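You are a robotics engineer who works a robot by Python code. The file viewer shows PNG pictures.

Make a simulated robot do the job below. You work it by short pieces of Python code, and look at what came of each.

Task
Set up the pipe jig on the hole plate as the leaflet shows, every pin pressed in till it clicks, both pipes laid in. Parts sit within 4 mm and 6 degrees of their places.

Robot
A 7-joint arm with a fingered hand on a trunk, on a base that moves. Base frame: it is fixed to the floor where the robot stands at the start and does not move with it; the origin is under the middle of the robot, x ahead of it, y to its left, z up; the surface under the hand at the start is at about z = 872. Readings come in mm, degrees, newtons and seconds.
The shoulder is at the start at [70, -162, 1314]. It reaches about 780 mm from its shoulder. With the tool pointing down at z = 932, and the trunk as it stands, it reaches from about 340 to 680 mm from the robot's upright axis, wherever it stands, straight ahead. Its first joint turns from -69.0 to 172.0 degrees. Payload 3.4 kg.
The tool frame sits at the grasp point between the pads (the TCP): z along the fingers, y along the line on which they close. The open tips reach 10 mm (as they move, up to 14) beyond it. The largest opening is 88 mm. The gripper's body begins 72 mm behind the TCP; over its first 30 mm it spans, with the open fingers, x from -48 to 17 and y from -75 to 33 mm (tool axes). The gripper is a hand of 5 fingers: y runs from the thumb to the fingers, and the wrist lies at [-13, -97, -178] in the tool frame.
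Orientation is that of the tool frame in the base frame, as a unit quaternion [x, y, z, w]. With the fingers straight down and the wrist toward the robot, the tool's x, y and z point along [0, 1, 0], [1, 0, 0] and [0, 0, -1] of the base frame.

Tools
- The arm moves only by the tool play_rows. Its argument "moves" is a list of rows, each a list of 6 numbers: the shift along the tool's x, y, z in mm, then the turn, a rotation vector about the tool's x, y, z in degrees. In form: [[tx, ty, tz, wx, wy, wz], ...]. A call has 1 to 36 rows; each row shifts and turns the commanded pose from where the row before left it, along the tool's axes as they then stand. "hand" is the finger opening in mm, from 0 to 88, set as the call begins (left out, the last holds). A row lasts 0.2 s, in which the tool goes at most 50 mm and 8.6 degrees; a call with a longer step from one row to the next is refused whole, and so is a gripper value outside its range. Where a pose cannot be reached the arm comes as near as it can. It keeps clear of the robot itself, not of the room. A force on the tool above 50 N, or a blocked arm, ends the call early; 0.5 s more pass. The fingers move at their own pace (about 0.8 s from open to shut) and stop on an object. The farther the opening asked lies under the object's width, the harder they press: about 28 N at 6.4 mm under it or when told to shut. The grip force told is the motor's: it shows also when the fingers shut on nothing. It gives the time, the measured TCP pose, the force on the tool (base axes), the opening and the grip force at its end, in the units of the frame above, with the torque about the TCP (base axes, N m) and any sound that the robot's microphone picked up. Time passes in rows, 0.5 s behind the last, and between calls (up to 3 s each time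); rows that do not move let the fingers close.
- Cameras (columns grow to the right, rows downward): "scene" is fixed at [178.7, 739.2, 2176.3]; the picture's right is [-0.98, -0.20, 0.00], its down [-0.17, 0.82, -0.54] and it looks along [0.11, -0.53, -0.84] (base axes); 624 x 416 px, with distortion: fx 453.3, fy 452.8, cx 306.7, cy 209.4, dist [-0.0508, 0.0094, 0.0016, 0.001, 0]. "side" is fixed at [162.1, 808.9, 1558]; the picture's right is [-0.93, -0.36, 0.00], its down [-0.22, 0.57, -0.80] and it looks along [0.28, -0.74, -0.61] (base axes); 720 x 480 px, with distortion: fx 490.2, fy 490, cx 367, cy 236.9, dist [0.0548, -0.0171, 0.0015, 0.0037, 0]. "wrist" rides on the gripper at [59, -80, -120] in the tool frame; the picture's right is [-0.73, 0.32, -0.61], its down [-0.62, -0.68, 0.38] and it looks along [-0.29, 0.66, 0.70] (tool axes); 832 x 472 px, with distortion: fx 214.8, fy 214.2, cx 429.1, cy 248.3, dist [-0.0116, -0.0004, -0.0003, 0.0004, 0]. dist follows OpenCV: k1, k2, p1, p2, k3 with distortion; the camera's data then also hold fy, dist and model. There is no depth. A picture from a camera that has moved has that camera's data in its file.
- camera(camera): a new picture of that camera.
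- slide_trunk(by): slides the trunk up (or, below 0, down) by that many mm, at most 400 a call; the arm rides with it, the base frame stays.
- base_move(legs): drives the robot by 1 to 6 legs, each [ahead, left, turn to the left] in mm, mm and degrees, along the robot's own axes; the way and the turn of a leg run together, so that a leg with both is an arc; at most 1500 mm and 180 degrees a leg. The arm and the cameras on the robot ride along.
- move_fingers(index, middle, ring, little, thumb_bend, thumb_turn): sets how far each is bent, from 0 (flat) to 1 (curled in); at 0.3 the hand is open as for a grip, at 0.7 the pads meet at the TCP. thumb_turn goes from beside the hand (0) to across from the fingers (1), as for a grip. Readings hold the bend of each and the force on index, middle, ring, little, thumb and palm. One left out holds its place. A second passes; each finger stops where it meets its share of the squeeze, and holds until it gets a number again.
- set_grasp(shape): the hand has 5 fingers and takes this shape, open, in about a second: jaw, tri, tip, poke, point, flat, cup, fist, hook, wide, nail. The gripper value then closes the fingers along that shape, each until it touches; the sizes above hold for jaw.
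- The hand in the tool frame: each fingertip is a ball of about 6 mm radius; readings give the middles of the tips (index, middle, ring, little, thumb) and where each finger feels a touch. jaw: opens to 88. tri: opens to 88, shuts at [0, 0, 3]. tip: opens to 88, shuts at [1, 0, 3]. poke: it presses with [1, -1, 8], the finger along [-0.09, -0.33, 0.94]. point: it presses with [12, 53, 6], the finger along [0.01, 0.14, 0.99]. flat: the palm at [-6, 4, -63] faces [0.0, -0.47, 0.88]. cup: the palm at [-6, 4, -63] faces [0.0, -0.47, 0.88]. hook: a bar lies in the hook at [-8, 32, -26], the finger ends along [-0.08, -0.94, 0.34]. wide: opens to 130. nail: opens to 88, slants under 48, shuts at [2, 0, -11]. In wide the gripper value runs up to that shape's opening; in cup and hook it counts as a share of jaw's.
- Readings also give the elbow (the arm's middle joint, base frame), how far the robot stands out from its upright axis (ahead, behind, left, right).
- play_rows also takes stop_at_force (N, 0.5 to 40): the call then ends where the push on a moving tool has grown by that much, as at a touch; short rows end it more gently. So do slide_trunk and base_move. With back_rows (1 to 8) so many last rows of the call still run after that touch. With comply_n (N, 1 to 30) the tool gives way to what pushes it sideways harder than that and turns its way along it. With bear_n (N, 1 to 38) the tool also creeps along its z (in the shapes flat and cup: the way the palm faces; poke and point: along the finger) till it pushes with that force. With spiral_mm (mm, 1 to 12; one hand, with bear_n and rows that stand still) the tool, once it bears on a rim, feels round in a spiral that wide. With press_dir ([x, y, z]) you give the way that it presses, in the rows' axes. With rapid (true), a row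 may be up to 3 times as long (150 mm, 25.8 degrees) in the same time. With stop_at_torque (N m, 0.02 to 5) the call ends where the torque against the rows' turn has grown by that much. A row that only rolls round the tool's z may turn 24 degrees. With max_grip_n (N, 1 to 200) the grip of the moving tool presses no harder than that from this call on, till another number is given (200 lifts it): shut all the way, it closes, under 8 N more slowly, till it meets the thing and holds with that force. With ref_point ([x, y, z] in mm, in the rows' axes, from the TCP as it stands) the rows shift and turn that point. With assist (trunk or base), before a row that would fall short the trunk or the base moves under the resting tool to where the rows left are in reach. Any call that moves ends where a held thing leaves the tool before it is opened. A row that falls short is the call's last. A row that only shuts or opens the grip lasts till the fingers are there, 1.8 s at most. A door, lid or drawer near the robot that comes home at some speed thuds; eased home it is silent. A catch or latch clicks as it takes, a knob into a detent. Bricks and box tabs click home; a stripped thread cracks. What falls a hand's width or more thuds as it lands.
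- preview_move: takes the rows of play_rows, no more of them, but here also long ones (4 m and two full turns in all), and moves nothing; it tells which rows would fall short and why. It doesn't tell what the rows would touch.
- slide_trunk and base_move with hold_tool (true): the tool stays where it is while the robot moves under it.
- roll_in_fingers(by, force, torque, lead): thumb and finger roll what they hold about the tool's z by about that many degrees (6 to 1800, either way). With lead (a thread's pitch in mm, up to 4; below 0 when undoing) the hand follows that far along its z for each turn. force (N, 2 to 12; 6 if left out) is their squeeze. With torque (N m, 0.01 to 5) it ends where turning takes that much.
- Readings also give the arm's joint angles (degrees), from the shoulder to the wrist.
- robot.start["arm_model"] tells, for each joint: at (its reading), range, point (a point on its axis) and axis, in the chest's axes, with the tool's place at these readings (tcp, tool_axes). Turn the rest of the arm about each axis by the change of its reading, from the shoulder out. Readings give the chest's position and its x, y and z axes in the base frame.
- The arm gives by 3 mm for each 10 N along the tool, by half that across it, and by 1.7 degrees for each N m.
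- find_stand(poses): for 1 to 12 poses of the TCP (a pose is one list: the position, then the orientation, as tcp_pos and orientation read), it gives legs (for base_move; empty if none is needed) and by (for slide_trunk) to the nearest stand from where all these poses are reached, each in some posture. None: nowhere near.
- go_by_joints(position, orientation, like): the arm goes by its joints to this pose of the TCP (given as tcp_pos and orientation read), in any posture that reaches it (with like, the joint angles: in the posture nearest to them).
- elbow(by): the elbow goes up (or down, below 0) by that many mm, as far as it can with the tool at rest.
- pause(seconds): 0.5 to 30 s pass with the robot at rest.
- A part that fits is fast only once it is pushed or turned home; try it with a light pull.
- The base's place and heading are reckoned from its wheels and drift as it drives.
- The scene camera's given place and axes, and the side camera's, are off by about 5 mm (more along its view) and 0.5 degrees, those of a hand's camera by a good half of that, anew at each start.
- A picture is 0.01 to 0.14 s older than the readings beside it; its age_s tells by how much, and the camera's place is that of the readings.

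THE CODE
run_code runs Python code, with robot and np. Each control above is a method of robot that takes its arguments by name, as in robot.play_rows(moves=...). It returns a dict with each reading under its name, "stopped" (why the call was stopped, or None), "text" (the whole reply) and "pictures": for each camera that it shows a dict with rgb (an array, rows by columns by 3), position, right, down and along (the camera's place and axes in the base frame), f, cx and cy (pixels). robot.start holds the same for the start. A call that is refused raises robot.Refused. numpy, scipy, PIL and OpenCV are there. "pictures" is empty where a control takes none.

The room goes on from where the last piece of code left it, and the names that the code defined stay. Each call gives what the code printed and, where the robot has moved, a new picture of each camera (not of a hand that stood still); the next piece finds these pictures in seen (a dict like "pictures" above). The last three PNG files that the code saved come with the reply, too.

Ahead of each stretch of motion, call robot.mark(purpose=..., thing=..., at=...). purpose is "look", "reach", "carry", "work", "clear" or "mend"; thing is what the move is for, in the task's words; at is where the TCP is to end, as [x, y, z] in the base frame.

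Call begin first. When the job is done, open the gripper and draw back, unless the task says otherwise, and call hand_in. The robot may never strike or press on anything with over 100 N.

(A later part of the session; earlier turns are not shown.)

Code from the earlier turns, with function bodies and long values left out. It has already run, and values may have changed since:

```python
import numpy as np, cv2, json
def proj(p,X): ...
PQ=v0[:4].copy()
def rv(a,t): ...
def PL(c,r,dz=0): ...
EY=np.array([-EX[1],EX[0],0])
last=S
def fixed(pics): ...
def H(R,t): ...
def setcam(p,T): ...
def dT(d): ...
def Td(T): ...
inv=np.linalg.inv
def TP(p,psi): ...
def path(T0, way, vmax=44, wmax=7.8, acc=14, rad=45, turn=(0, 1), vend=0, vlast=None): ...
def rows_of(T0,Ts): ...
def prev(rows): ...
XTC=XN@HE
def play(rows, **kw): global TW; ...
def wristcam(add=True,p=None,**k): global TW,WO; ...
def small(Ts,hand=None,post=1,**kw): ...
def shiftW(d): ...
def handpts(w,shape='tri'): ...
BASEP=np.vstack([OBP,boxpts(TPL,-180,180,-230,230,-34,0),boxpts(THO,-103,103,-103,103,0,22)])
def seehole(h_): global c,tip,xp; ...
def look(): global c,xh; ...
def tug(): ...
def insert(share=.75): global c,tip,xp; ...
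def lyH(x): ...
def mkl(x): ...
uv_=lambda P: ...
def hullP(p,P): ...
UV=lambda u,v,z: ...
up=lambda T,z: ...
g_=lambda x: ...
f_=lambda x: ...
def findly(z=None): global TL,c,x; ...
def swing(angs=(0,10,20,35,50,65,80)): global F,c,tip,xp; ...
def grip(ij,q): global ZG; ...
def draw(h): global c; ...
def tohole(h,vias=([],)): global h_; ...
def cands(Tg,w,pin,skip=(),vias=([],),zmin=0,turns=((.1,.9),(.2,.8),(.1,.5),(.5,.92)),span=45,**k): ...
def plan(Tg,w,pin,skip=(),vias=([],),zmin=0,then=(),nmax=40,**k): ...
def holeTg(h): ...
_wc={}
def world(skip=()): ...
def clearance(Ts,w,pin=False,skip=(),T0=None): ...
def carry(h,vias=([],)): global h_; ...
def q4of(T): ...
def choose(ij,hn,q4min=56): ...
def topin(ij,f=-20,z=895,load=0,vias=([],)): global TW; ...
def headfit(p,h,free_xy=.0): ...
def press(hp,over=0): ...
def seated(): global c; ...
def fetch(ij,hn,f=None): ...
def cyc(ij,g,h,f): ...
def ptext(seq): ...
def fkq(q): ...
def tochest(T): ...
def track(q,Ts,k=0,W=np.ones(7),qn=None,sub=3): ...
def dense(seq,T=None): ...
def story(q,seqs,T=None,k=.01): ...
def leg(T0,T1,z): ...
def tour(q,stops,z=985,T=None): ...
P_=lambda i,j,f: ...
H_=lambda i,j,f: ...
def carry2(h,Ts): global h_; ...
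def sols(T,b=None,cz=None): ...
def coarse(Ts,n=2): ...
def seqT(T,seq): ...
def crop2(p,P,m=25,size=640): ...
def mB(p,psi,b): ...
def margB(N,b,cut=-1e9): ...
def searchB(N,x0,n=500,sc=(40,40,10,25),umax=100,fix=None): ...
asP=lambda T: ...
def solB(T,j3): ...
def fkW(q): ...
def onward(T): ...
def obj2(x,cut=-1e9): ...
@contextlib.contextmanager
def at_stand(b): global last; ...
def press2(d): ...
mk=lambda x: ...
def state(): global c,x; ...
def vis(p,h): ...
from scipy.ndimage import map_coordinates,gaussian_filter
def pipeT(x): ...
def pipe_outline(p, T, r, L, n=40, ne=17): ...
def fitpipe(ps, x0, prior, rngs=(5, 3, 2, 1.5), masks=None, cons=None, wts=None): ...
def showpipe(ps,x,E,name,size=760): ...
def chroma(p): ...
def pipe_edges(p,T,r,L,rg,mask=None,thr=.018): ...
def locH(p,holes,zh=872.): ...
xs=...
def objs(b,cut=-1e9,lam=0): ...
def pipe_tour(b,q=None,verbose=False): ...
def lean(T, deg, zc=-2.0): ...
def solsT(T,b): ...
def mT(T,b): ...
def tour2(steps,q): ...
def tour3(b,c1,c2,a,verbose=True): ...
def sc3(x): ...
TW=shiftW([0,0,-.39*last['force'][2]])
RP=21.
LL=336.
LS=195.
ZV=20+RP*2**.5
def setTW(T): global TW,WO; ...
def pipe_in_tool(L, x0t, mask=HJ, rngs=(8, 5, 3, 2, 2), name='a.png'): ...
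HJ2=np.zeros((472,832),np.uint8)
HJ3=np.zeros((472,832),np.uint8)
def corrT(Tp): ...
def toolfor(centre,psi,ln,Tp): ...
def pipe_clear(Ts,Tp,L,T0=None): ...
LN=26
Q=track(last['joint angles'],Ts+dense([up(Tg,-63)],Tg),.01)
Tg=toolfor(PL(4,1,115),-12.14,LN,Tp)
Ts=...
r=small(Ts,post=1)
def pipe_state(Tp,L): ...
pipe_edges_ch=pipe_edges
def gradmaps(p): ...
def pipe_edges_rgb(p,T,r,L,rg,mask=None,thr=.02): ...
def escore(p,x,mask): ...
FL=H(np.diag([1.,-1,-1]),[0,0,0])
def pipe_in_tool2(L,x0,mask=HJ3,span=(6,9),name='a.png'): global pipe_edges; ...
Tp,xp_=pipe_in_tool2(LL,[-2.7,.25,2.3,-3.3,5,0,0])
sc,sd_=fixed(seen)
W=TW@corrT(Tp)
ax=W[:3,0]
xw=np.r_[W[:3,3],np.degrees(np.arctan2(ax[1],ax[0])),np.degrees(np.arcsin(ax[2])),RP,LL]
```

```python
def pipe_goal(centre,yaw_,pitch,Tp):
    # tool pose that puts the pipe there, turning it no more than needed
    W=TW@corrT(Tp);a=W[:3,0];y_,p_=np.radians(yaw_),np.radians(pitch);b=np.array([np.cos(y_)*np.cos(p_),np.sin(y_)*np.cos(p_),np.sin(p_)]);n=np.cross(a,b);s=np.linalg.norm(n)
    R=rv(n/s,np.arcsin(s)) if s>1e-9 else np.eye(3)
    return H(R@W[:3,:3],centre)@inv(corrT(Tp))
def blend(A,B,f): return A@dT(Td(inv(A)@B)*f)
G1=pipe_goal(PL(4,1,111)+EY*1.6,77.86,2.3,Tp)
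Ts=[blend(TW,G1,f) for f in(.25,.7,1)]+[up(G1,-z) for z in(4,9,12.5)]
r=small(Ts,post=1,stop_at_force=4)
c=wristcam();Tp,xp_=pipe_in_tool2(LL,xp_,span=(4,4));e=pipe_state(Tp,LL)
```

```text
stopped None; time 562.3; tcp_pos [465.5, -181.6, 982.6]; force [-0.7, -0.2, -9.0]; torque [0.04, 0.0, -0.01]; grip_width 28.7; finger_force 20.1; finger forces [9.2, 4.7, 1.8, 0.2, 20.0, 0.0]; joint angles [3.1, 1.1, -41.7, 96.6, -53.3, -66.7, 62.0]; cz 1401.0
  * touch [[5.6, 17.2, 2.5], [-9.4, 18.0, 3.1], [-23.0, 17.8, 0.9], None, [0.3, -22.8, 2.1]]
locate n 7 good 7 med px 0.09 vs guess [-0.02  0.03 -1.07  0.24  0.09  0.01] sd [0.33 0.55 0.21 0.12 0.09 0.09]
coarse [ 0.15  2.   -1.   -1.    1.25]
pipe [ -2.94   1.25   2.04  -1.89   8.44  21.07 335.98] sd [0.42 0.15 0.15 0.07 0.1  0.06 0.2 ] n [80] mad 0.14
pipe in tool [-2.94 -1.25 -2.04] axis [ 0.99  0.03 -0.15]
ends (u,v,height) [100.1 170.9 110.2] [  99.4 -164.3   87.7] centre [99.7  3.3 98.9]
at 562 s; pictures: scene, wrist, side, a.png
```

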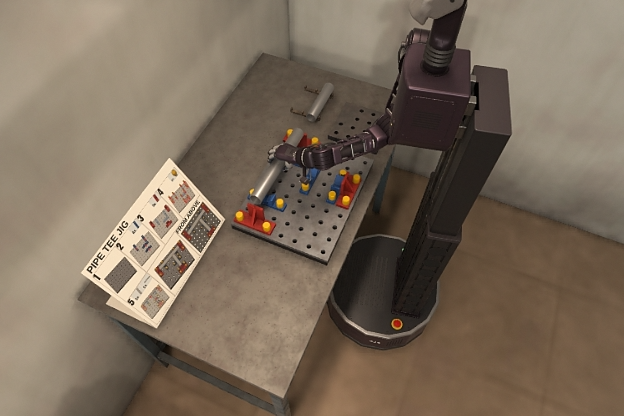

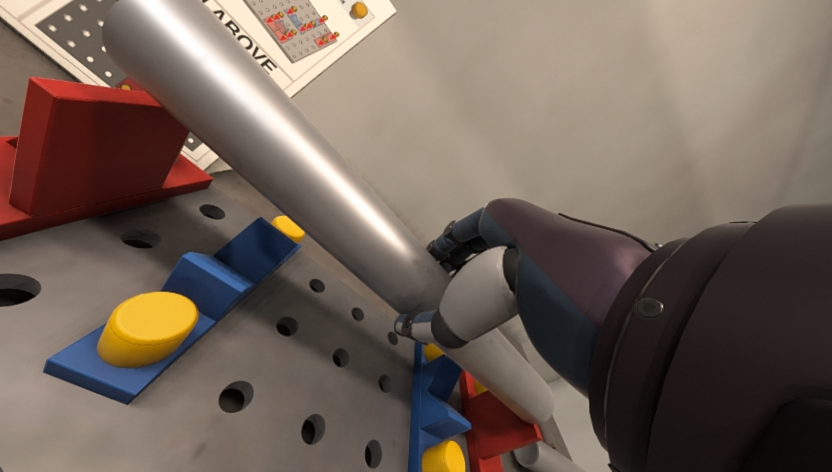

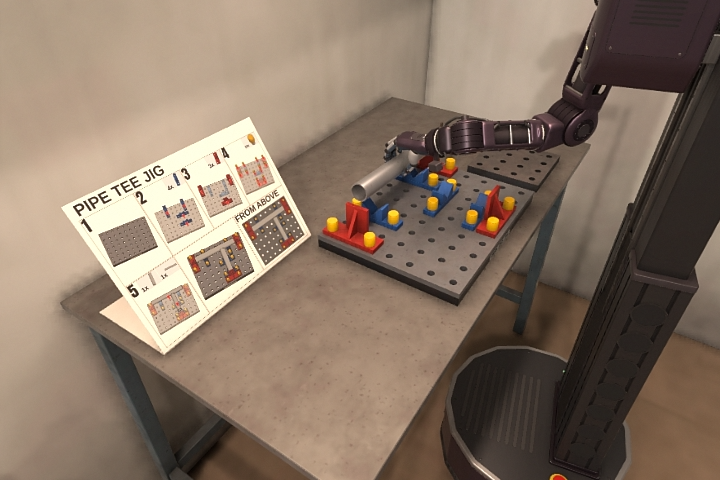

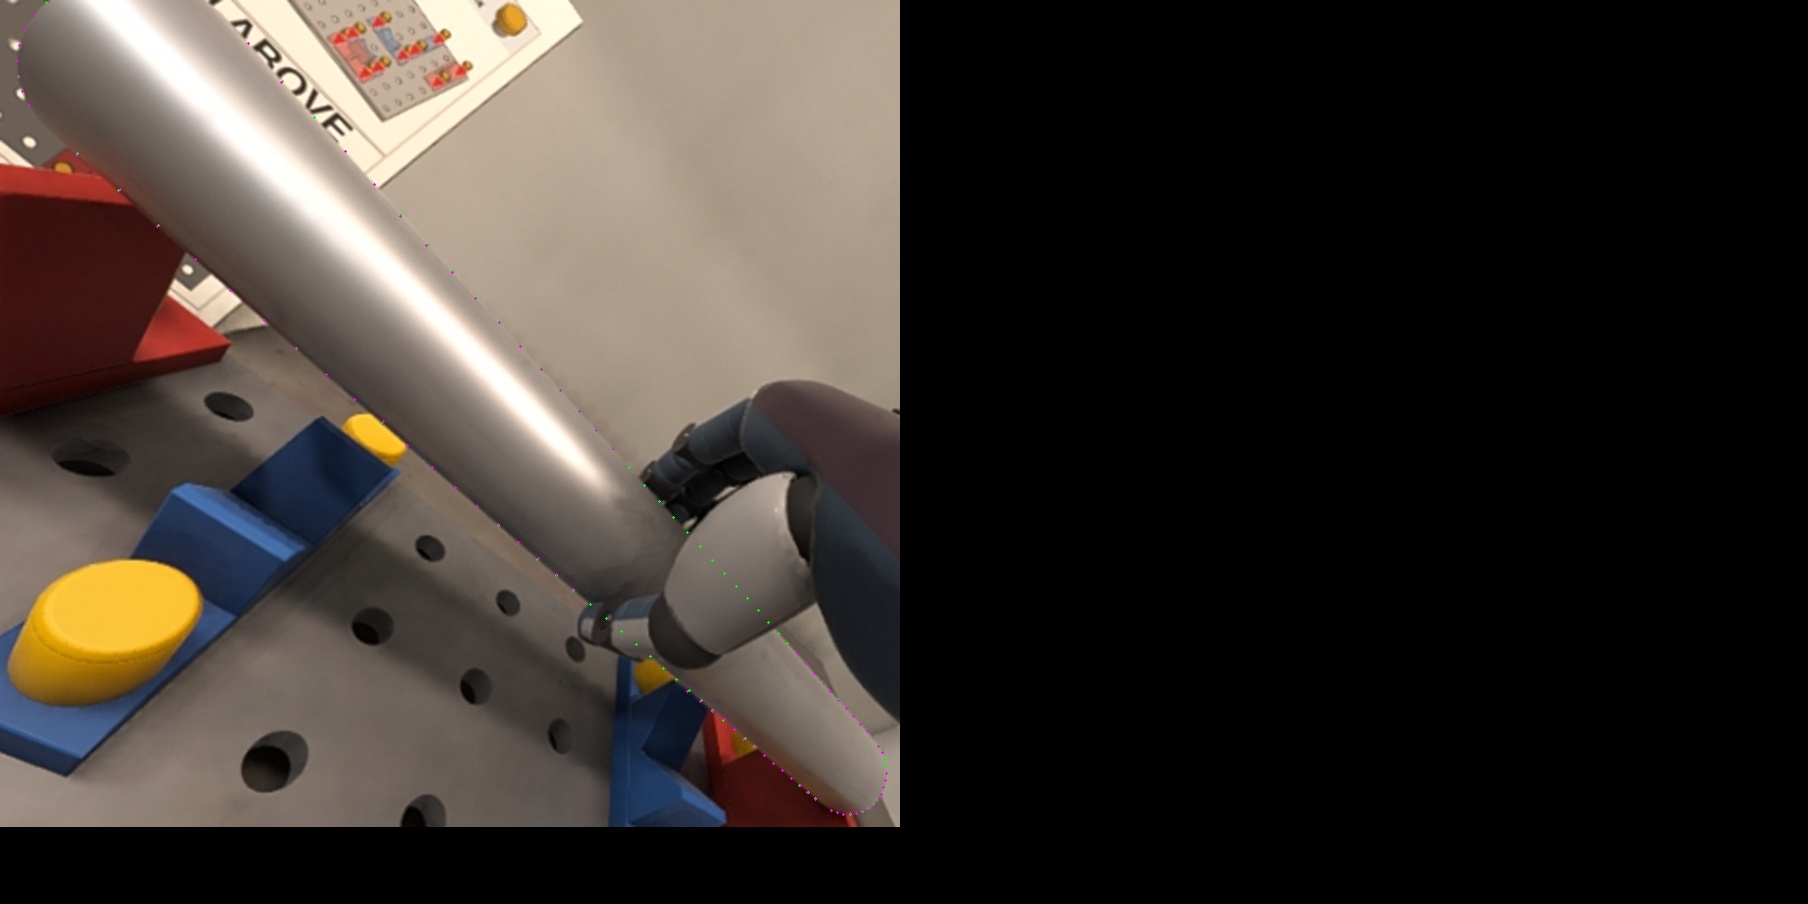

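```python
G0=shiftW(-EY*3.6);G1=pipe_goal(PL(4,1,84)-EY*.3,77.86,.3,Tp)
Ts=[blend(TW,G0,.6),G0]+[blend(G0,G1,f) for f in(.2,.48,.76,1)]
r=small(Ts,post=1,stop_at_force=3.5)
c=wristcam();Tp,xp_=pipe_in_tool2(LL,xp_,span=(4,5));e=pipe_state(Tp,LL)
```

```text
stopped None; time 563.9; tcp_pos [465.3, -185.9, 968.6]; force [0.1, 0.8, -8.0]; torque [0.01, -0.01, 0.0]; grip_width 28.7; finger_force 20.3; finger forces [9.4, 4.9, 1.8, 0.4, 20.0, 0.1]; joint angles [3.5, 0.8, -42.2, 92.6, -55.6, -66.3, 62.7]; cz 1401.0
  * touch [[5.1, 17.6, 2.2], [-9.4, 17.9, 3.0], [-23.0, 17.8, 0.7], None, [-0.1, -23.3, 1.8]]
locate n 8 good 7 med px 0.07 vs guess [-0.25  0.37 -0.02  0.08  0.02  0.21] sd [0.24 0.29 0.18 0.07 0.08 0.06]
coarse [ 0.15 -2.    1.    0.5   0.25]
pipe [ -3.89   1.45   2.22  -1.82   8.67  21.08 335.98] sd [0.42 0.15 0.14 0.07 0.1  0.06 0.2 ] n [82] mad 0.15
pipe in tool [-3.89 -1.45 -2.22] axis [ 0.99  0.03 -0.15]
ends (u,v,height) [ 99.2 166.9  85.8] [ 100.1 -169.1   81.9] centre [99.7 -1.1 83.9]
at 564 s; pictures: scene, wrist, side, a.png
```

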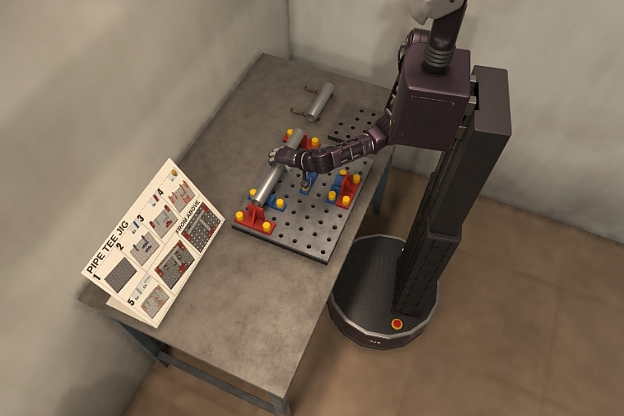

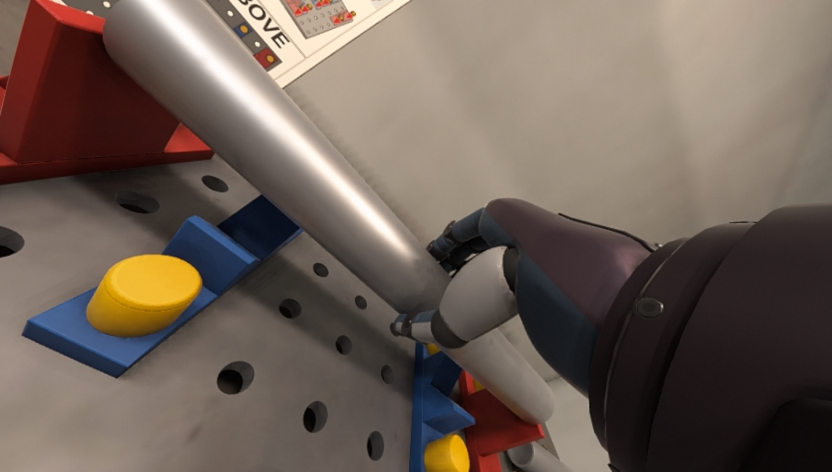

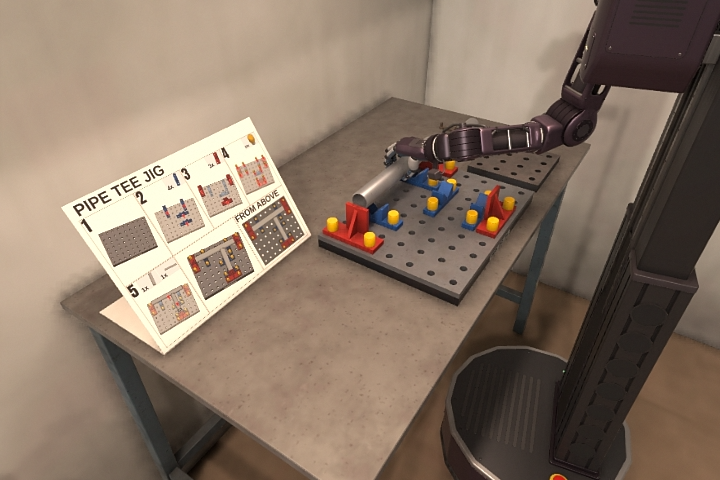

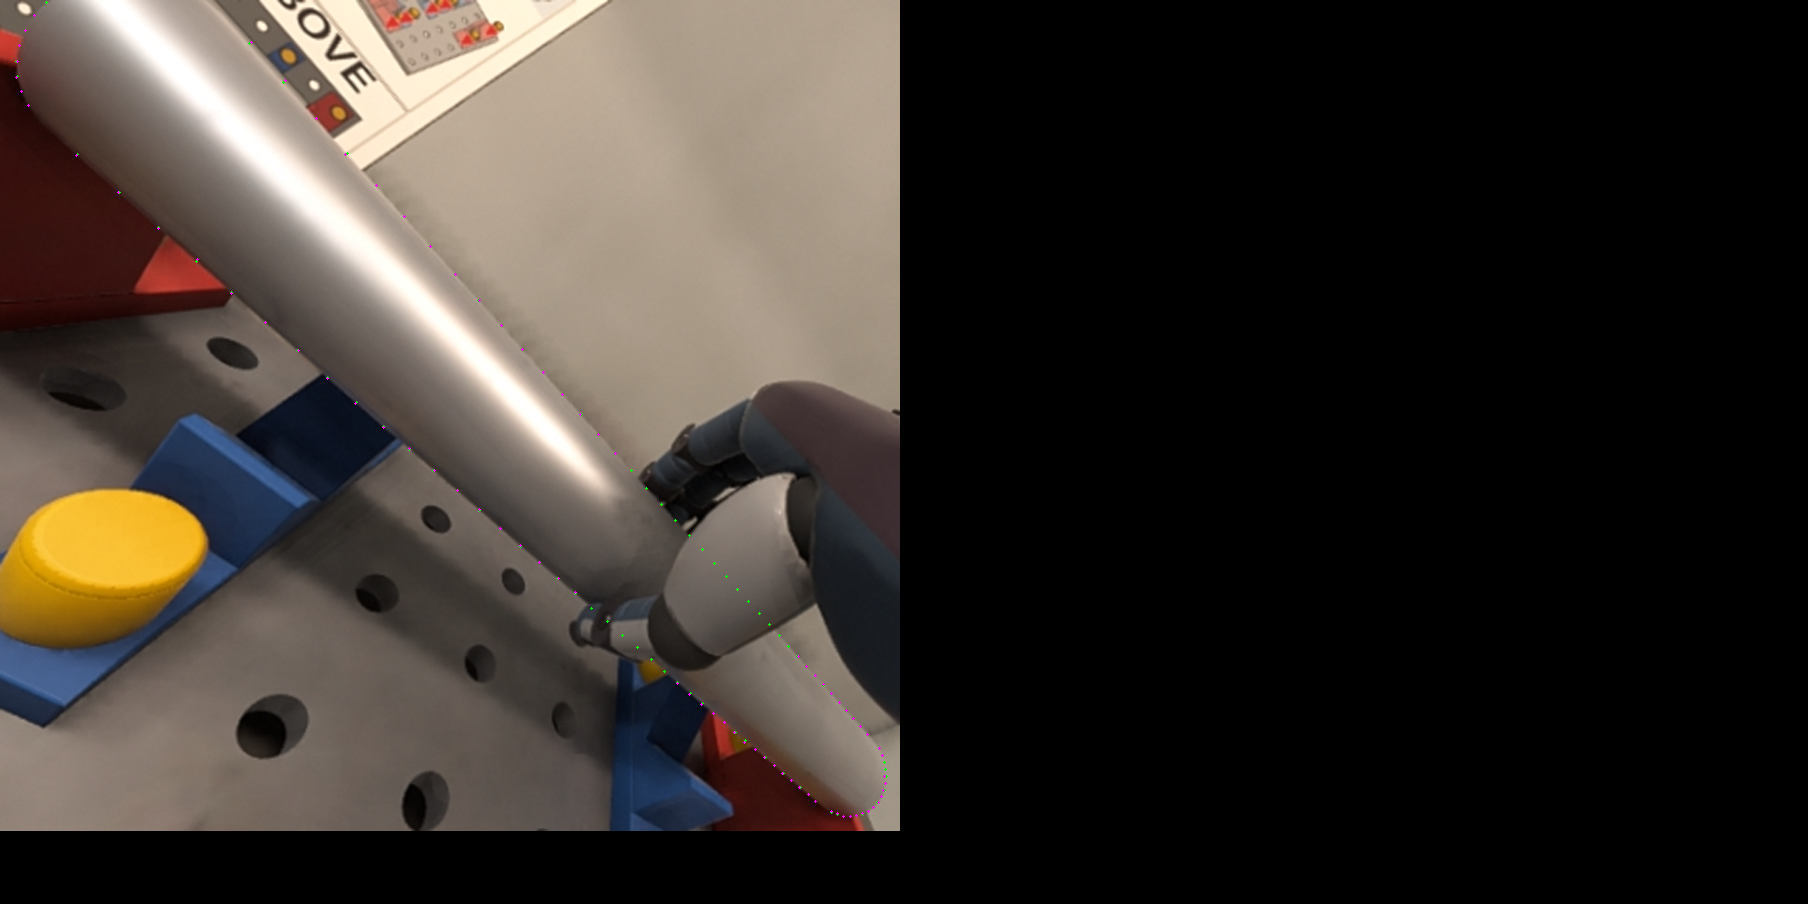

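```python
Gd=shiftW([0,0,-37.5]);print([clearance([Gd],w_,False,T0=Gd)[0,0].round(1) for w_ in(42,56,64)],(Gd@XTC)[:3,3]-PQ[:3],uv_((Gd@XTC)[:3,3]))
assert clearance([Gd],56,False,T0=Gd)[0,0]>4
Ts=[shiftW(EY*.8*min(1,z/12)+[0,0,-z]) for z in(4,9,14,19,24,28.5,32,35,37.5)]
r=small(Ts,post=2,stop_at_force=11)
c=wristcam();Tp,xp_=pipe_in_tool2(LL,xp_,span=(4,5));e=pipe_state(Tp,LL)
```

```text
[np.float64(16.0), np.float64(16.0), np.float64(16.0)] [ -0.6   75.24 107.88] [-16.41  73.43 992.56]
stopped None; time 566.4; tcp_pos [465.9, -184.0, 933.8]; force [2.3, -0.9, -1.6]; torque [-0.08, 0.01, 0.04]; grip_width 28.7; finger_force 20.6; finger forces [10.3, 6.4, 3.0, 1.3, 18.7, 0.0]; joint angles [4.5, 0.6, -43.5, 83.9, -58.5, -63.1, 70.7]; cz 1400.8
  * mean force [2.45, -0.41, -1.51]
  * touch [[5.2, 19.3, 1.9], [-8.8, 18.9, 3.3], [-22.6, 17.9, 0.8], [-34.6, 15.0, -8.6], [0.7, -21.7, 1.8]]
locate n 6 good 6 med px 0.19 vs guess [ 2.21 -1.74 -0.55 -0.02 -0.2   0.06] sd [0.32 0.35 0.23 0.13 0.14 0.06]
coarse [ 0.19  0.    1.   -0.25 -1.25]
pipe [ -3.7    0.7    2.82  -1.79   7.86  21.   336.  ] sd [0.44 0.15 0.15 0.07 0.1  0.07 0.2 ] n [79] mad 0.09
pipe in tool [-3.7  -0.7  -2.82] axis [ 0.99  0.03 -0.14]
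ends (u,v,height) [100.6 168.3  49.8] [ 100.  -167.7   49.4] centre [100.3   0.3  49.6]
at 566 s; pictures: scene, wrist, side, a.png
```

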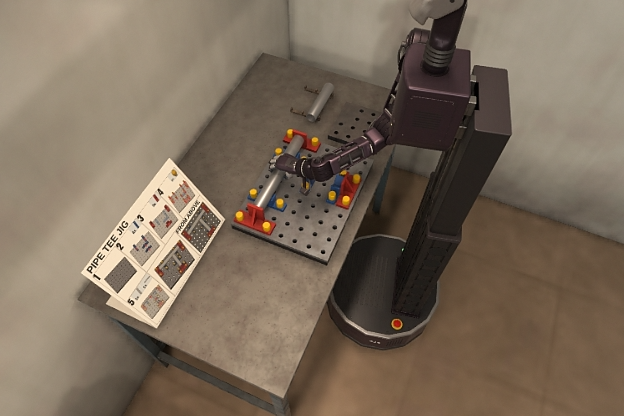

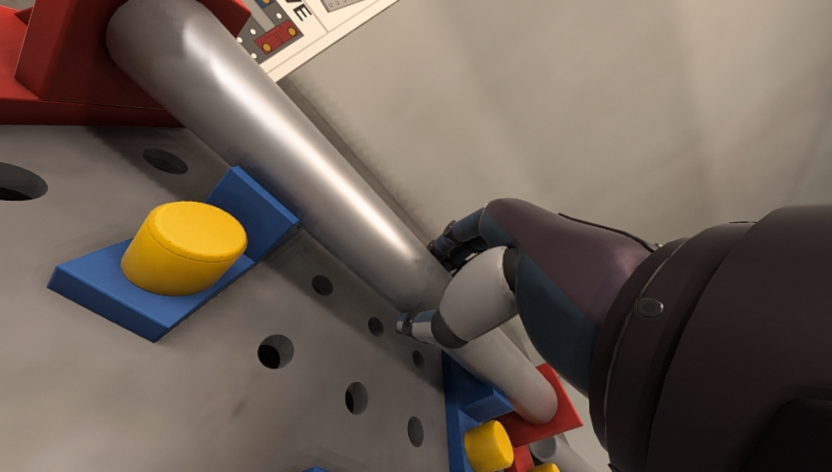

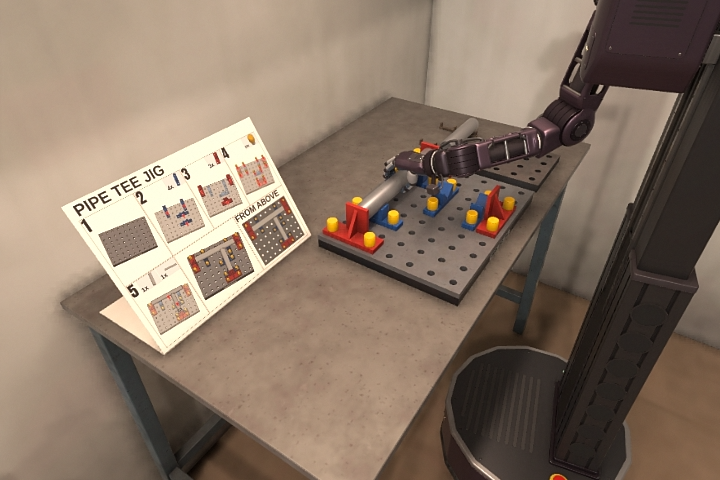

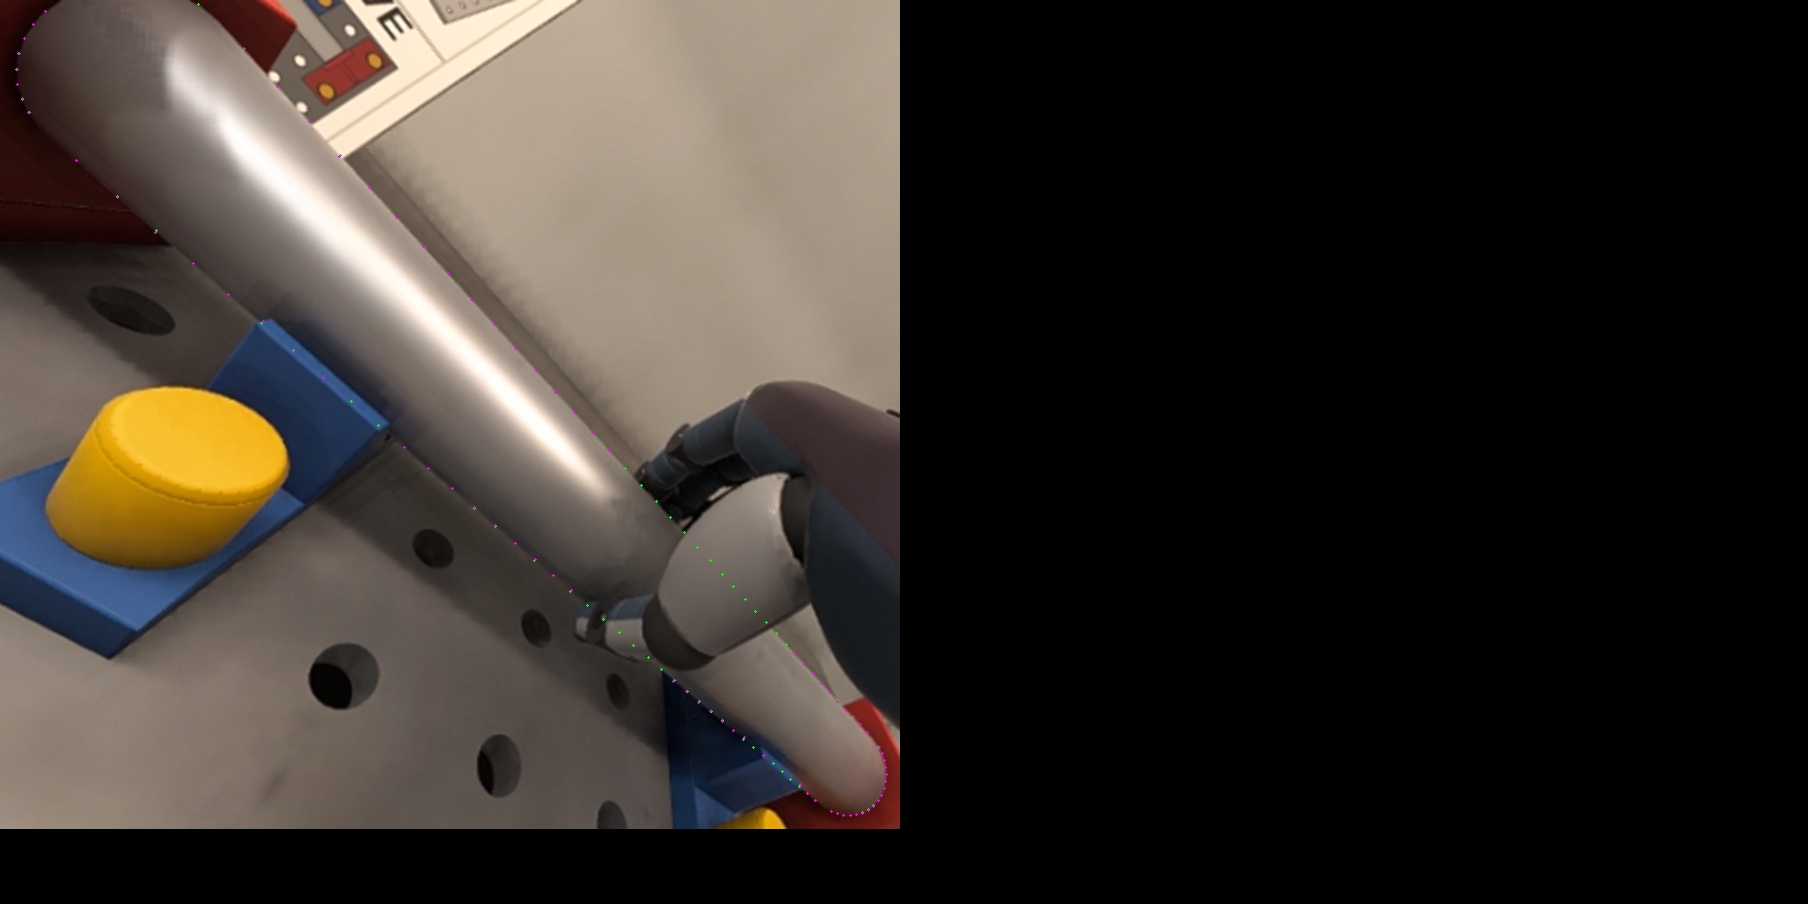

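```python
def cylpts(c0,ax,L,r=RP):
    ax=np.array(ax,float);e1=np.cross([0,0,1],ax);e2=np.cross(ax,e1)
    return np.vstack([c0+s*ax+r*(np.outer(np.cos(a),e1)+np.outer(np.sin(a),e2)) for s in np.arange(-L/2,L/2+.1,3) for a in [np.linspace(0,2*np.pi,44,endpoint=False)]])
BASEP0=BASEP.copy();BASEP=np.vstack([BASEP0,cylpts(PL(4,1,ZV),EY,LL)]);_wc.clear()
handpts_tri=handpts
def handpts(w,shape='jaw'):
    h=w/2+6;ch=[[(x,h,z,6.3),(x,h+6,z-15,7),(x,h+14,z-35,8),(x+3,25,-62,9)] for x,z in((5,3),(-9,4),(-23,0),(-36,-10))]+[[(0,-h,3,6.8),(0,-h-7,-14,8),(-2,-h-14,-38,13),(-5,-35,-75,18)],[(59,-80,-120,22),(20,-85,-150,30),(-13,-97,-178,45)]]
    return np.vstack([np.linspace(a,b,8) for c_ in ch for a,b in zip(c_[:-1],c_[1:])])
USP=(100-RP-120.4)/2;SPto=UV(USP,-50,PQ[2]+ZV);print(SPto,uv_(SPto),PL(5,3))
def tp_guess(off,pit,zc=-3):
    a=np.radians(pit);ax=np.array([np.cos(a),0,-np.sin(a)]);return H(np.c_[[0,1,0],np.cross(ax,[0,1,0]),ax],[-off,-1,zc])
for off in (4,6,8,10):
    for ln in (20,26,32):
        print(off,ln,[[clearance([T],w_,False,T0=T)[0,0].round(1) for w_ in(36,54)] for pit in(0,8) for T in [toolfor(SPto,77.86,ln,tp_guess(off,pit))]])
```

```text
[ 334.26 -204.23  934.37] [-20.7  -50.   934.37] [ 354.5  -208.59  884.67]
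4 20 [[np.float64(-13.0), np.float64(-13.0)], [np.float64(-13.0), np.float64(-13.0)]]
4 26 [[np.float64(-13.0), np.float64(-13.0)], [np.float64(-13.0), np.float64(-13.0)]]
4 32 [[np.float64(-13.0), np.float64(-13.0)], [np.float64(-13.0), np.float64(-13.0)]]
6 20 [[np.float64(-13.0), np.float64(-13.0)], [np.float64(-13.0), np.float64(-13.0)]]
6 26 [[np.float64(-13.0), np.float64(-13.0)], [np.float64(-13.0), np.float64(-13.0)]]
6 32 [[np.float64(-13.0), np.float64(-13.0)], [np.float64(-13.0), np.float64(-13.0)]]
8 20 [[np.float64(-13.0), np.float64(-13.0)], [np.float64(-13.0), np.float64(-13.0)]]
8 26 [[np.float64(-13.0), np.float64(-13.0)], [np.float64(-13.0), np.float64(-13.0)]]
8 32 [[np.float64(-13.0), np.float64(-13.0)], [np.float64(-13.0), np.float64(-13.0)]]
10 20 [[np.float64(-13.0), np.float64(-13.0)], [np.float64(-13.0), np.float64(-13.0)]]
10 26 [[np.float64(-13.0), np.float64(-13.0)], [np.float64(-13.0), np.float64(-13.0)]]
10 32 [[np.float64(-13.0), np.float64(-13.0)], [np.float64(-13.0), np.float64(-13.0)]]
at 566 s; pictures: none, as the robot has not moved
```

```python
def clearance(Ts,w,pin=False,skip=(),T0=None,which=False):
    tr=world(skip);P=handpts(w);T0=TW if T0 is None else T0
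    TT_=np.array([A@dT(Td(inv(A)@B)*f) for A,B in zip([T0]+Ts[:-1],Ts) for f in(.25,.5,.75,1)])
    X=np.einsum('nij,pj->npi',TT_[:,:3,:3],P[:,:3])+TT_[:,None,:3,3];d=np.minimum(tr.query(X,distance_upper_bound=75)[0],75)-P[:,3]
    if which: return d.min().round(1),P[d.min(0).argmin(),:3].round().tolist()
    return np.c_[d.min(1).reshape(-1,4).min(1),np.full(len(Ts),99.)]
for off in (4,6,8,10):
    for ln in (20,26,32):
        print(off,ln,[clearance([T],w_,False,T0=T,which=True) for pit in(0,8) for T in [toolfor(SPto,77.86,ln,tp_guess(off,pit))] for w_ in(38,54)])
```

```text
4 20 [(np.float64(1.3), [-9.0, 25.0, 4.0]), (np.float64(2.9), [0.0, -33.0, 3.0]), (np.float64(2.0), [-9.0, 25.0, 4.0]), (np.float64(2.0), [0.0, -33.0, 3.0])]
4 26 [(np.float64(2.1), [0.0, -30.0, -9.0]), (np.float64(2.7), [0.0, -34.0, 1.0]), (np.float64(2.0), [0.0, -25.0, 3.0]), (np.float64(2.1), [0.0, -33.0, 3.0])]
4 32 [(np.float64(2.0), [0.0, -30.0, -9.0]), (np.float64(2.6), [0.0, -35.0, -2.0]), (np.float64(2.1), [0.0, -25.0, 3.0]), (np.float64(2.0), [0.0, -33.0, 3.0])]
6 20 [(np.float64(1.8), [-9.0, 25.0, 4.0]), (np.float64(4.9), [0.0, -34.0, 1.0]), (np.float64(2.0), [-9.0, 25.0, 4.0]), (np.float64(4.0), [0.0, -33.0, 3.0])]
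6 26 [(np.float64(4.1), [0.0, -30.0, -9.0]), (np.float64(4.7), [0.0, -34.0, 1.0]), (np.float64(4.0), [0.0, -25.0, 3.0]), (np.float64(4.0), [0.0, -33.0, 3.0])]
6 32 [(np.float64(4.0), [0.0, -31.0, -12.0]), (np.float64(4.6), [0.0, -35.0, -2.0]), (np.float64(4.0), [0.0, -25.0, 3.0]), (np.float64(4.0), [0.0, -33.0, 3.0])]
8 20 [(np.float64(2.6), [-9.0, 25.0, 4.0]), (np.float64(6.7), [-9.0, 33.0, 4.0]), (np.float64(2.4), [-9.0, 25.0, 4.0]), (np.float64(6.0), [0.0, -33.0, 3.0])]
8 26 [(np.float64(5.1), [-9.0, 25.0, 4.0]), (np.float64(6.7), [0.0, -35.0, -2.0]), (np.float64(4.9), [-9.0, 25.0, 4.0]), (np.float64(6.0), [0.0, -33.0, 3.0])]
8 32 [(np.float64(6.0), [0.0, -31.0, -12.0]), (np.float64(6.6), [0.0, -35.0, -2.0]), (np.float64(6.0), [0.0, -25.0, 3.0]), (np.float64(6.0), [0.0, -33.0, 3.0])]
10 20 [(np.float64(3.8), [-9.0, 25.0, 4.0]), (np.float64(7.6), [-9.0, 33.0, 4.0]), (np.float64(3.2), [-9.0, 25.0, 4.0]), (np.float64(7.1), [-9.0, 33.0, 4.0])]
10 26 [(np.float64(6.1), [-9.0, 25.0, 4.0]), (np.float64(8.7), [0.0, -35.0, -2.0]), (np.float64(5.5), [-9.0, 25.0, 4.0]), (np.float64(8.0), [0.0, -33.0, 3.0])]
10 32 [(np.float64(8.0), [0.0, -31.0, -12.0]), (np.float64(8.6), [0.0, -35.0, -2.0]), (np.float64(8.0), [0.0, -25.0, 3.0]), (np.float64(8.0), [0.0, -33.0, 3.0])]
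at 566 s; pictures: none, as the robot has not moved
```

```python
SPc=np.r_[xs[:2],878.9]
T_SP=lean(TP(SPc+EY*7-[0,0,3],xs[3]-90),0);Th=up(T_SP,48)
p1=TW[:3,3]-TW[:3,2]*42
for z in (1000,):
    Ts=path(TW,[p1,np.r_[p1[:2]+.25*(Th[:2,3]-p1[:2]),z],np.r_[Th[:2,3],z-15],Th],rad=30,turn=(.15,.85),acc=11)
    Q=track(last['joint angles'],Ts+dense([T_SP],Th),.01)
    print(len(Ts),clearance(Ts,58)[:,0].round(0),Q[-1].round(0),np.abs(Q[:,5]).min(),np.abs(Q[:,5]).max(),prev(rows_of(TW,Ts+[T_SP])))
D=toolfor(SPto,77.86,28,tp_guess(6,8))
Q2=track(Q[-1,:7],dense(leg(T_SP,D,1000),T_SP),.01);print(Q2[-1].round(0),np.abs(Q2[:,5]).min(),np.abs(Q2[:,5]).max(),Q2[:,7].max())
```

```text
17 [ 6.  7. 11. 21. 25. 30. 16. 14. 30. 30. 30. 30. 30. 30. 30. 30. 30.] [ -3.  53. -23.  73.  37. -23.  27.   0.] 23.08242256534498 66.5463015256312 None
[ 31.  49. -90.  99.  16.  10.  12.   0.] 0.3535534128337577 34.47286186677669 1.382271042641492e-10
at 566 s; pictures: scene, wrist, side
```

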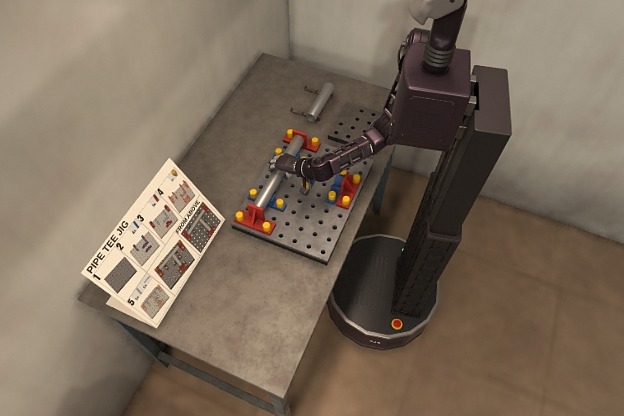

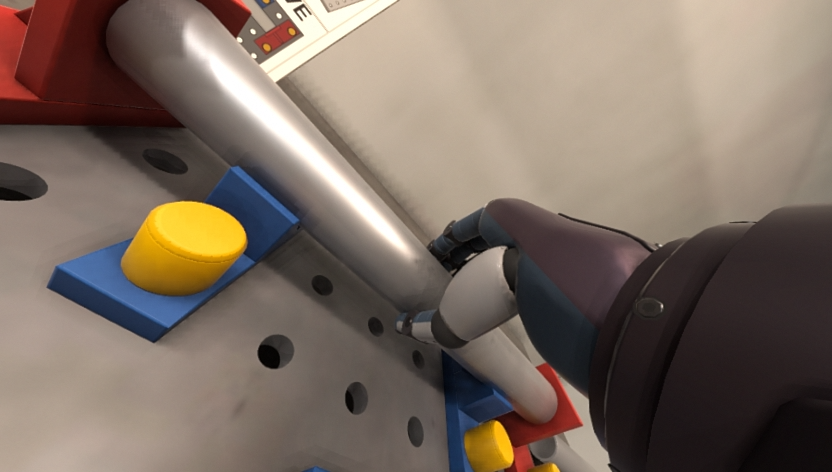

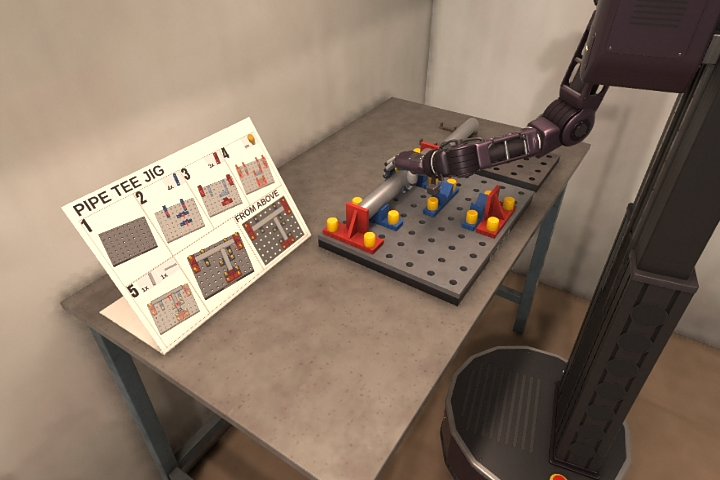

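```python
for cz in (1400,1360,1320):
    b=(1.9,-165.1,-.5,cz);print(cz)
    for ln in (28,):
        D=toolfor(SPto,77.86,ln,tp_guess(6,8))
        for nm,T in (('low',D),('hi',up(D,62))):
            mm,Q,el=solsT(T,b);k=np.where((mm>3))[0];k=k[np.argsort(Q[k,2])]
            print('  ',nm,[(Q[i].round(0).astype(int).tolist(),int(el[i,2]+cz)) for i in k[np.linspace(0,len(k)-1,4).astype(int)]] if len(k) else None)
    with at_stand(b):
        dz=cz-1400;q=last['joint angles']
        Q=track(q,dense([up(TW,75+dz),up(T_SP,110),T_SP],up(TW,dz)),.01);q=Q[-1,:7];print('   pick',q.round(0))
        for turn in ((0,.6),(.1,.9),(.4,.95)):
            Ts_=path(T_SP,[np.r_[T_SP[:2,3],1000],np.r_[D[:2,3],1000],D],rad=35,turn=turn,vmax=25,wmax=5);Q2=track(q,Ts_,.01)
            print('   ',turn,Q2[-1].round(0),'min|j6| %.0f'%np.abs(Q2[:,5]).min(),'step %.0f'%np.abs(np.diff(Q2[:,:7],axis=0)).max())
```

```text
1400
   low [([61, 40, -136, 99, -99, -32, 144], 1260), ([14, 47, -65, 99, 127, -16, -108], 1179), ([-7, 33, -31, 99, 93, -39, -90], 1131), ([-14, 6, 1, 99, 72, -71, -95], 1095)]
   hi [([72, 45, -140, 113, -88, -29, 134], 1306), ([14, 53, -61, 113, 96, -16, -71], 1202), ([-8, 36, -26, 113, 82, -42, -72], 1141), ([-15, 6, 3, 113, 69, -77, -82], 1096)]
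   pick [ -3.  53. -24.  73.  39. -23.  25.]
    (0, 0.6) [ 28.  49. -86.  99.  -1.  10.  27.   0.] min|j6| 4 step 48
    (0.1, 0.9) [ 31.  49. -90.  99.  13.  11.  15.   0.] min|j6| 1 step 9
    (0.4, 0.95) [ 32.  49. -92.  99.  19.  11.  10.   0.] min|j6| 1 step 8
1360
   low [([65, 45, -134, 108, -93, -27, 138], 1244), ([10, 49, -58, 108, 102, -18, -81], 1147), ([-5, 39, -34, 108, 89, -35, -78], 1109), ([-14, 18, -9, 108, 76, -61, -82], 1067)]
   hi [([76, 50, -138, 121, -81, -24, 128], 1289), ([22, 58, -68, 121, 80, -13, -49], 1192), ([-5, 42, -29, 121, 79, -40, -60], 1119), ([-14, 19, -6, 121, 72, -67, -69], 1068)]
   pick [ -8.  56. -15.  83.  39. -30.  27.]
    (0, 0.6) [  0.  44. -43. 108.  93. -28. -78.   0.] min|j6| 6 step 38
    (0.1, 0.9) [ 36.  54. -93. 108.  27.   6.   4.   0.] min|j6| 0 step 14
    (0.4, 0.95) [ 37.  54. -95. 108.  34.   6.  -2.   0.] min|j6| 3 step 10
1320
   low [([77, 44, -144, 117, -84, -31, 132], 1245), ([59, 55, -117, 117, -90, -13, 129], 1205), ([6, 51, -49, 117, 86, -23, -63], 1111), ([-7, 38, -27, 117, 81, -41, -67], 1069)]
   hi [([81, 55, -135, 128, -70, -19, 119], 1269), ([34, 62, -78, 128, 60, -11, -23], 1185), ([7, 54, -43, 128, 74, -29, -44], 1127), ([-6, 40, -22, 128, 75, -48, -52], 1075)]
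   pick [-14.  58.  -7.  91.  40. -37.  26.]
    (0, 0.6) [-66. 147.  11. 126. 105.  57. -49. 190.] min|j6| 2 step 16
    (0.1, 0.9) [ 13.  54. -59. 117.  88. -17. -62.   0.] min|j6| 7 step 14
    (0.4, 0.95) [ 40.  58. -94. 117.  53.   1. -19.   0.] min|j6| 0 step 15
at 566 s; pictures: none, as the robot has not moved
```

```python
robot.mark(purpose='clear',thing='long pipe',at=p1.round().tolist())
r=play([[0]*6]*2+rows_of(TW,Ts[:3]),hand=58)
robot.mark(purpose='reach',thing='short pipe',at=T_SP[:3,3].round().tolist()) if False else None
```

```text
stopped None; time 569.8; tcp_pos [448.1, -189.0, 970.4]; force [0.0, 0.5, 0.5]; torque [0.01, 0.03, 0.04]; grip_width 56.9; finger_force 0.0; finger forces [0.1, 0.0, 0.0, 0.0, 0.0, 0.0]; joint angles [1.0, 2.2, -43.0, 96.3, -56.1, -67.6, 62.2]; cz 1399.8
at 570 s; pictures: scene, wrist, side
```

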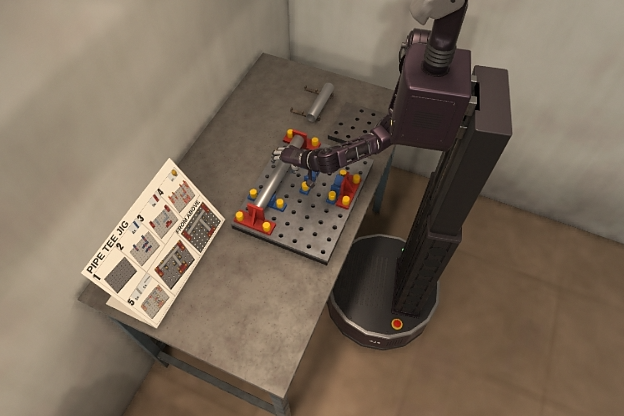

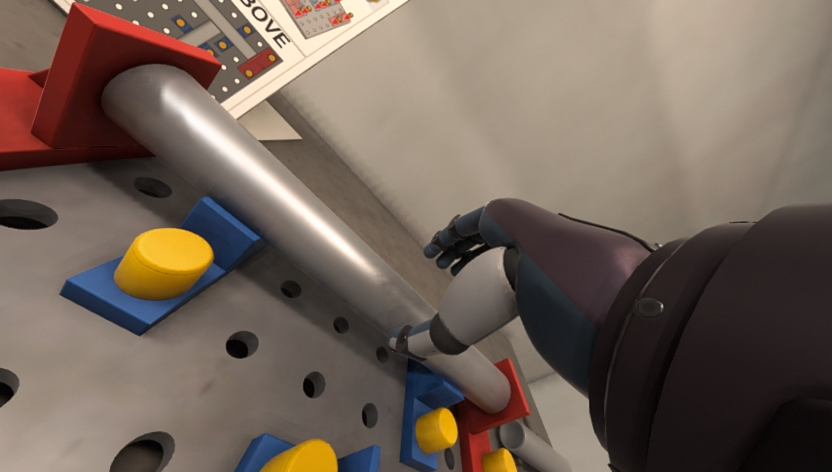

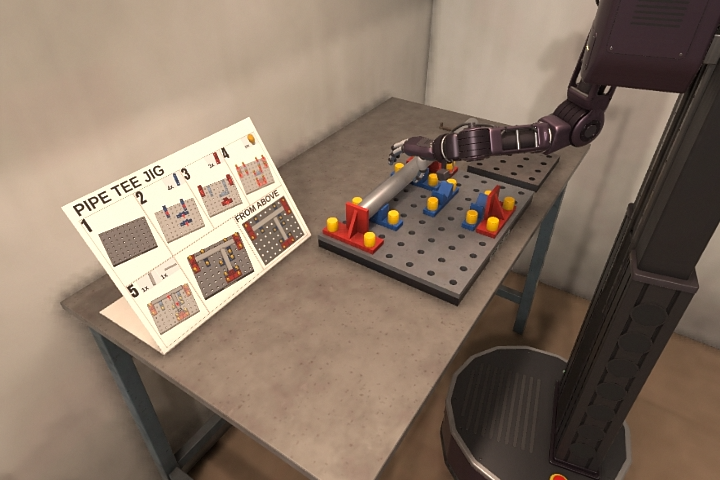

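```python
c=wristcam();cLP=c;pipe_edges=pipe_edges_rgb
xLP,E=fitpipe([c],np.r_[PL(4,1,ZV),77.86,0,RP,LL],np.array([.05,.05,.05,.05,.05,4,2]),masks=[HJ2],rngs=(3,2,2));print('long pipe',uv_(xLP[:3])-[0,0,PQ[2]])
p0=TW[:3,3]
Ts=path(TW,[np.r_[p0[:2]+.2*(Th[:2,3]-p0[:2]),1008],np.r_[Th[:2,3],985],Th],rad=30,turn=(.05,.85),acc=11)
cl=clearance(Ts,58)[:,0];print(len(Ts),cl.round(0));assert cl.min()>8
robot.mark(purpose='reach',thing='short pipe',at=T_SP[:3,3].round().tolist())
f=prev(rows_of(TW,Ts+[T_SP]));assert f is None,f
r=small(Ts,post=0);print(r['elbow'])
pipe_edges=pipe_edges_ch
Tp,xp_=pipe_in_tool(LS,[-7,0,45],HJ2,rngs=(10,7,5,3,2,2))
```

```text
locate n 7 good 6 med px 0.12 vs guess [-1.59  0.26  0.6  -0.26  0.01 -0.15] sd [0.38 0.55 0.31 0.15 0.14 0.08]
pipe [ 463.05 -180.46  934.53   77.69   -0.1    21.11  335.97] sd [0.3  0.4  0.17 0.13 0.1  0.06 0.2 ] n [99] mad 0.12
long pipe [100.21   0.33  49.86]
16 [20. 20. 23. 29. 30. 21. 20. 30. 30. 30. 30. 30. 30. 30. 30. 30.]
stopped None; time 573.6; tcp_pos [396.4, -603.6, 924.8]; force [-0.7, -0.3, -0.2]; torque [-0.02, -0.03, 0.01]; grip_width 56.9; finger_force 0.0; finger forces [0.1, 0.0, 0.0, 0.1, 0.0, 0.0]; joint angles [-10.7, 55.3, -11.0, 85.5, 38.1, -32.7, 26.0]; cz 1400.0
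[63.6, -581.4, 1219.1]
pipe [ -8.4    0.25 -44.49  -0.31  -0.22  21.09 195.4 ] sd [0.15 0.22 0.44 0.14 0.32 0.08 0.2 ] n [87] mad 0.12
pipe in tool [-8.4  -0.25 44.49] axis [1.   0.01 0.  ]
at 574 s; pictures: scene, wrist, side, a.png
```

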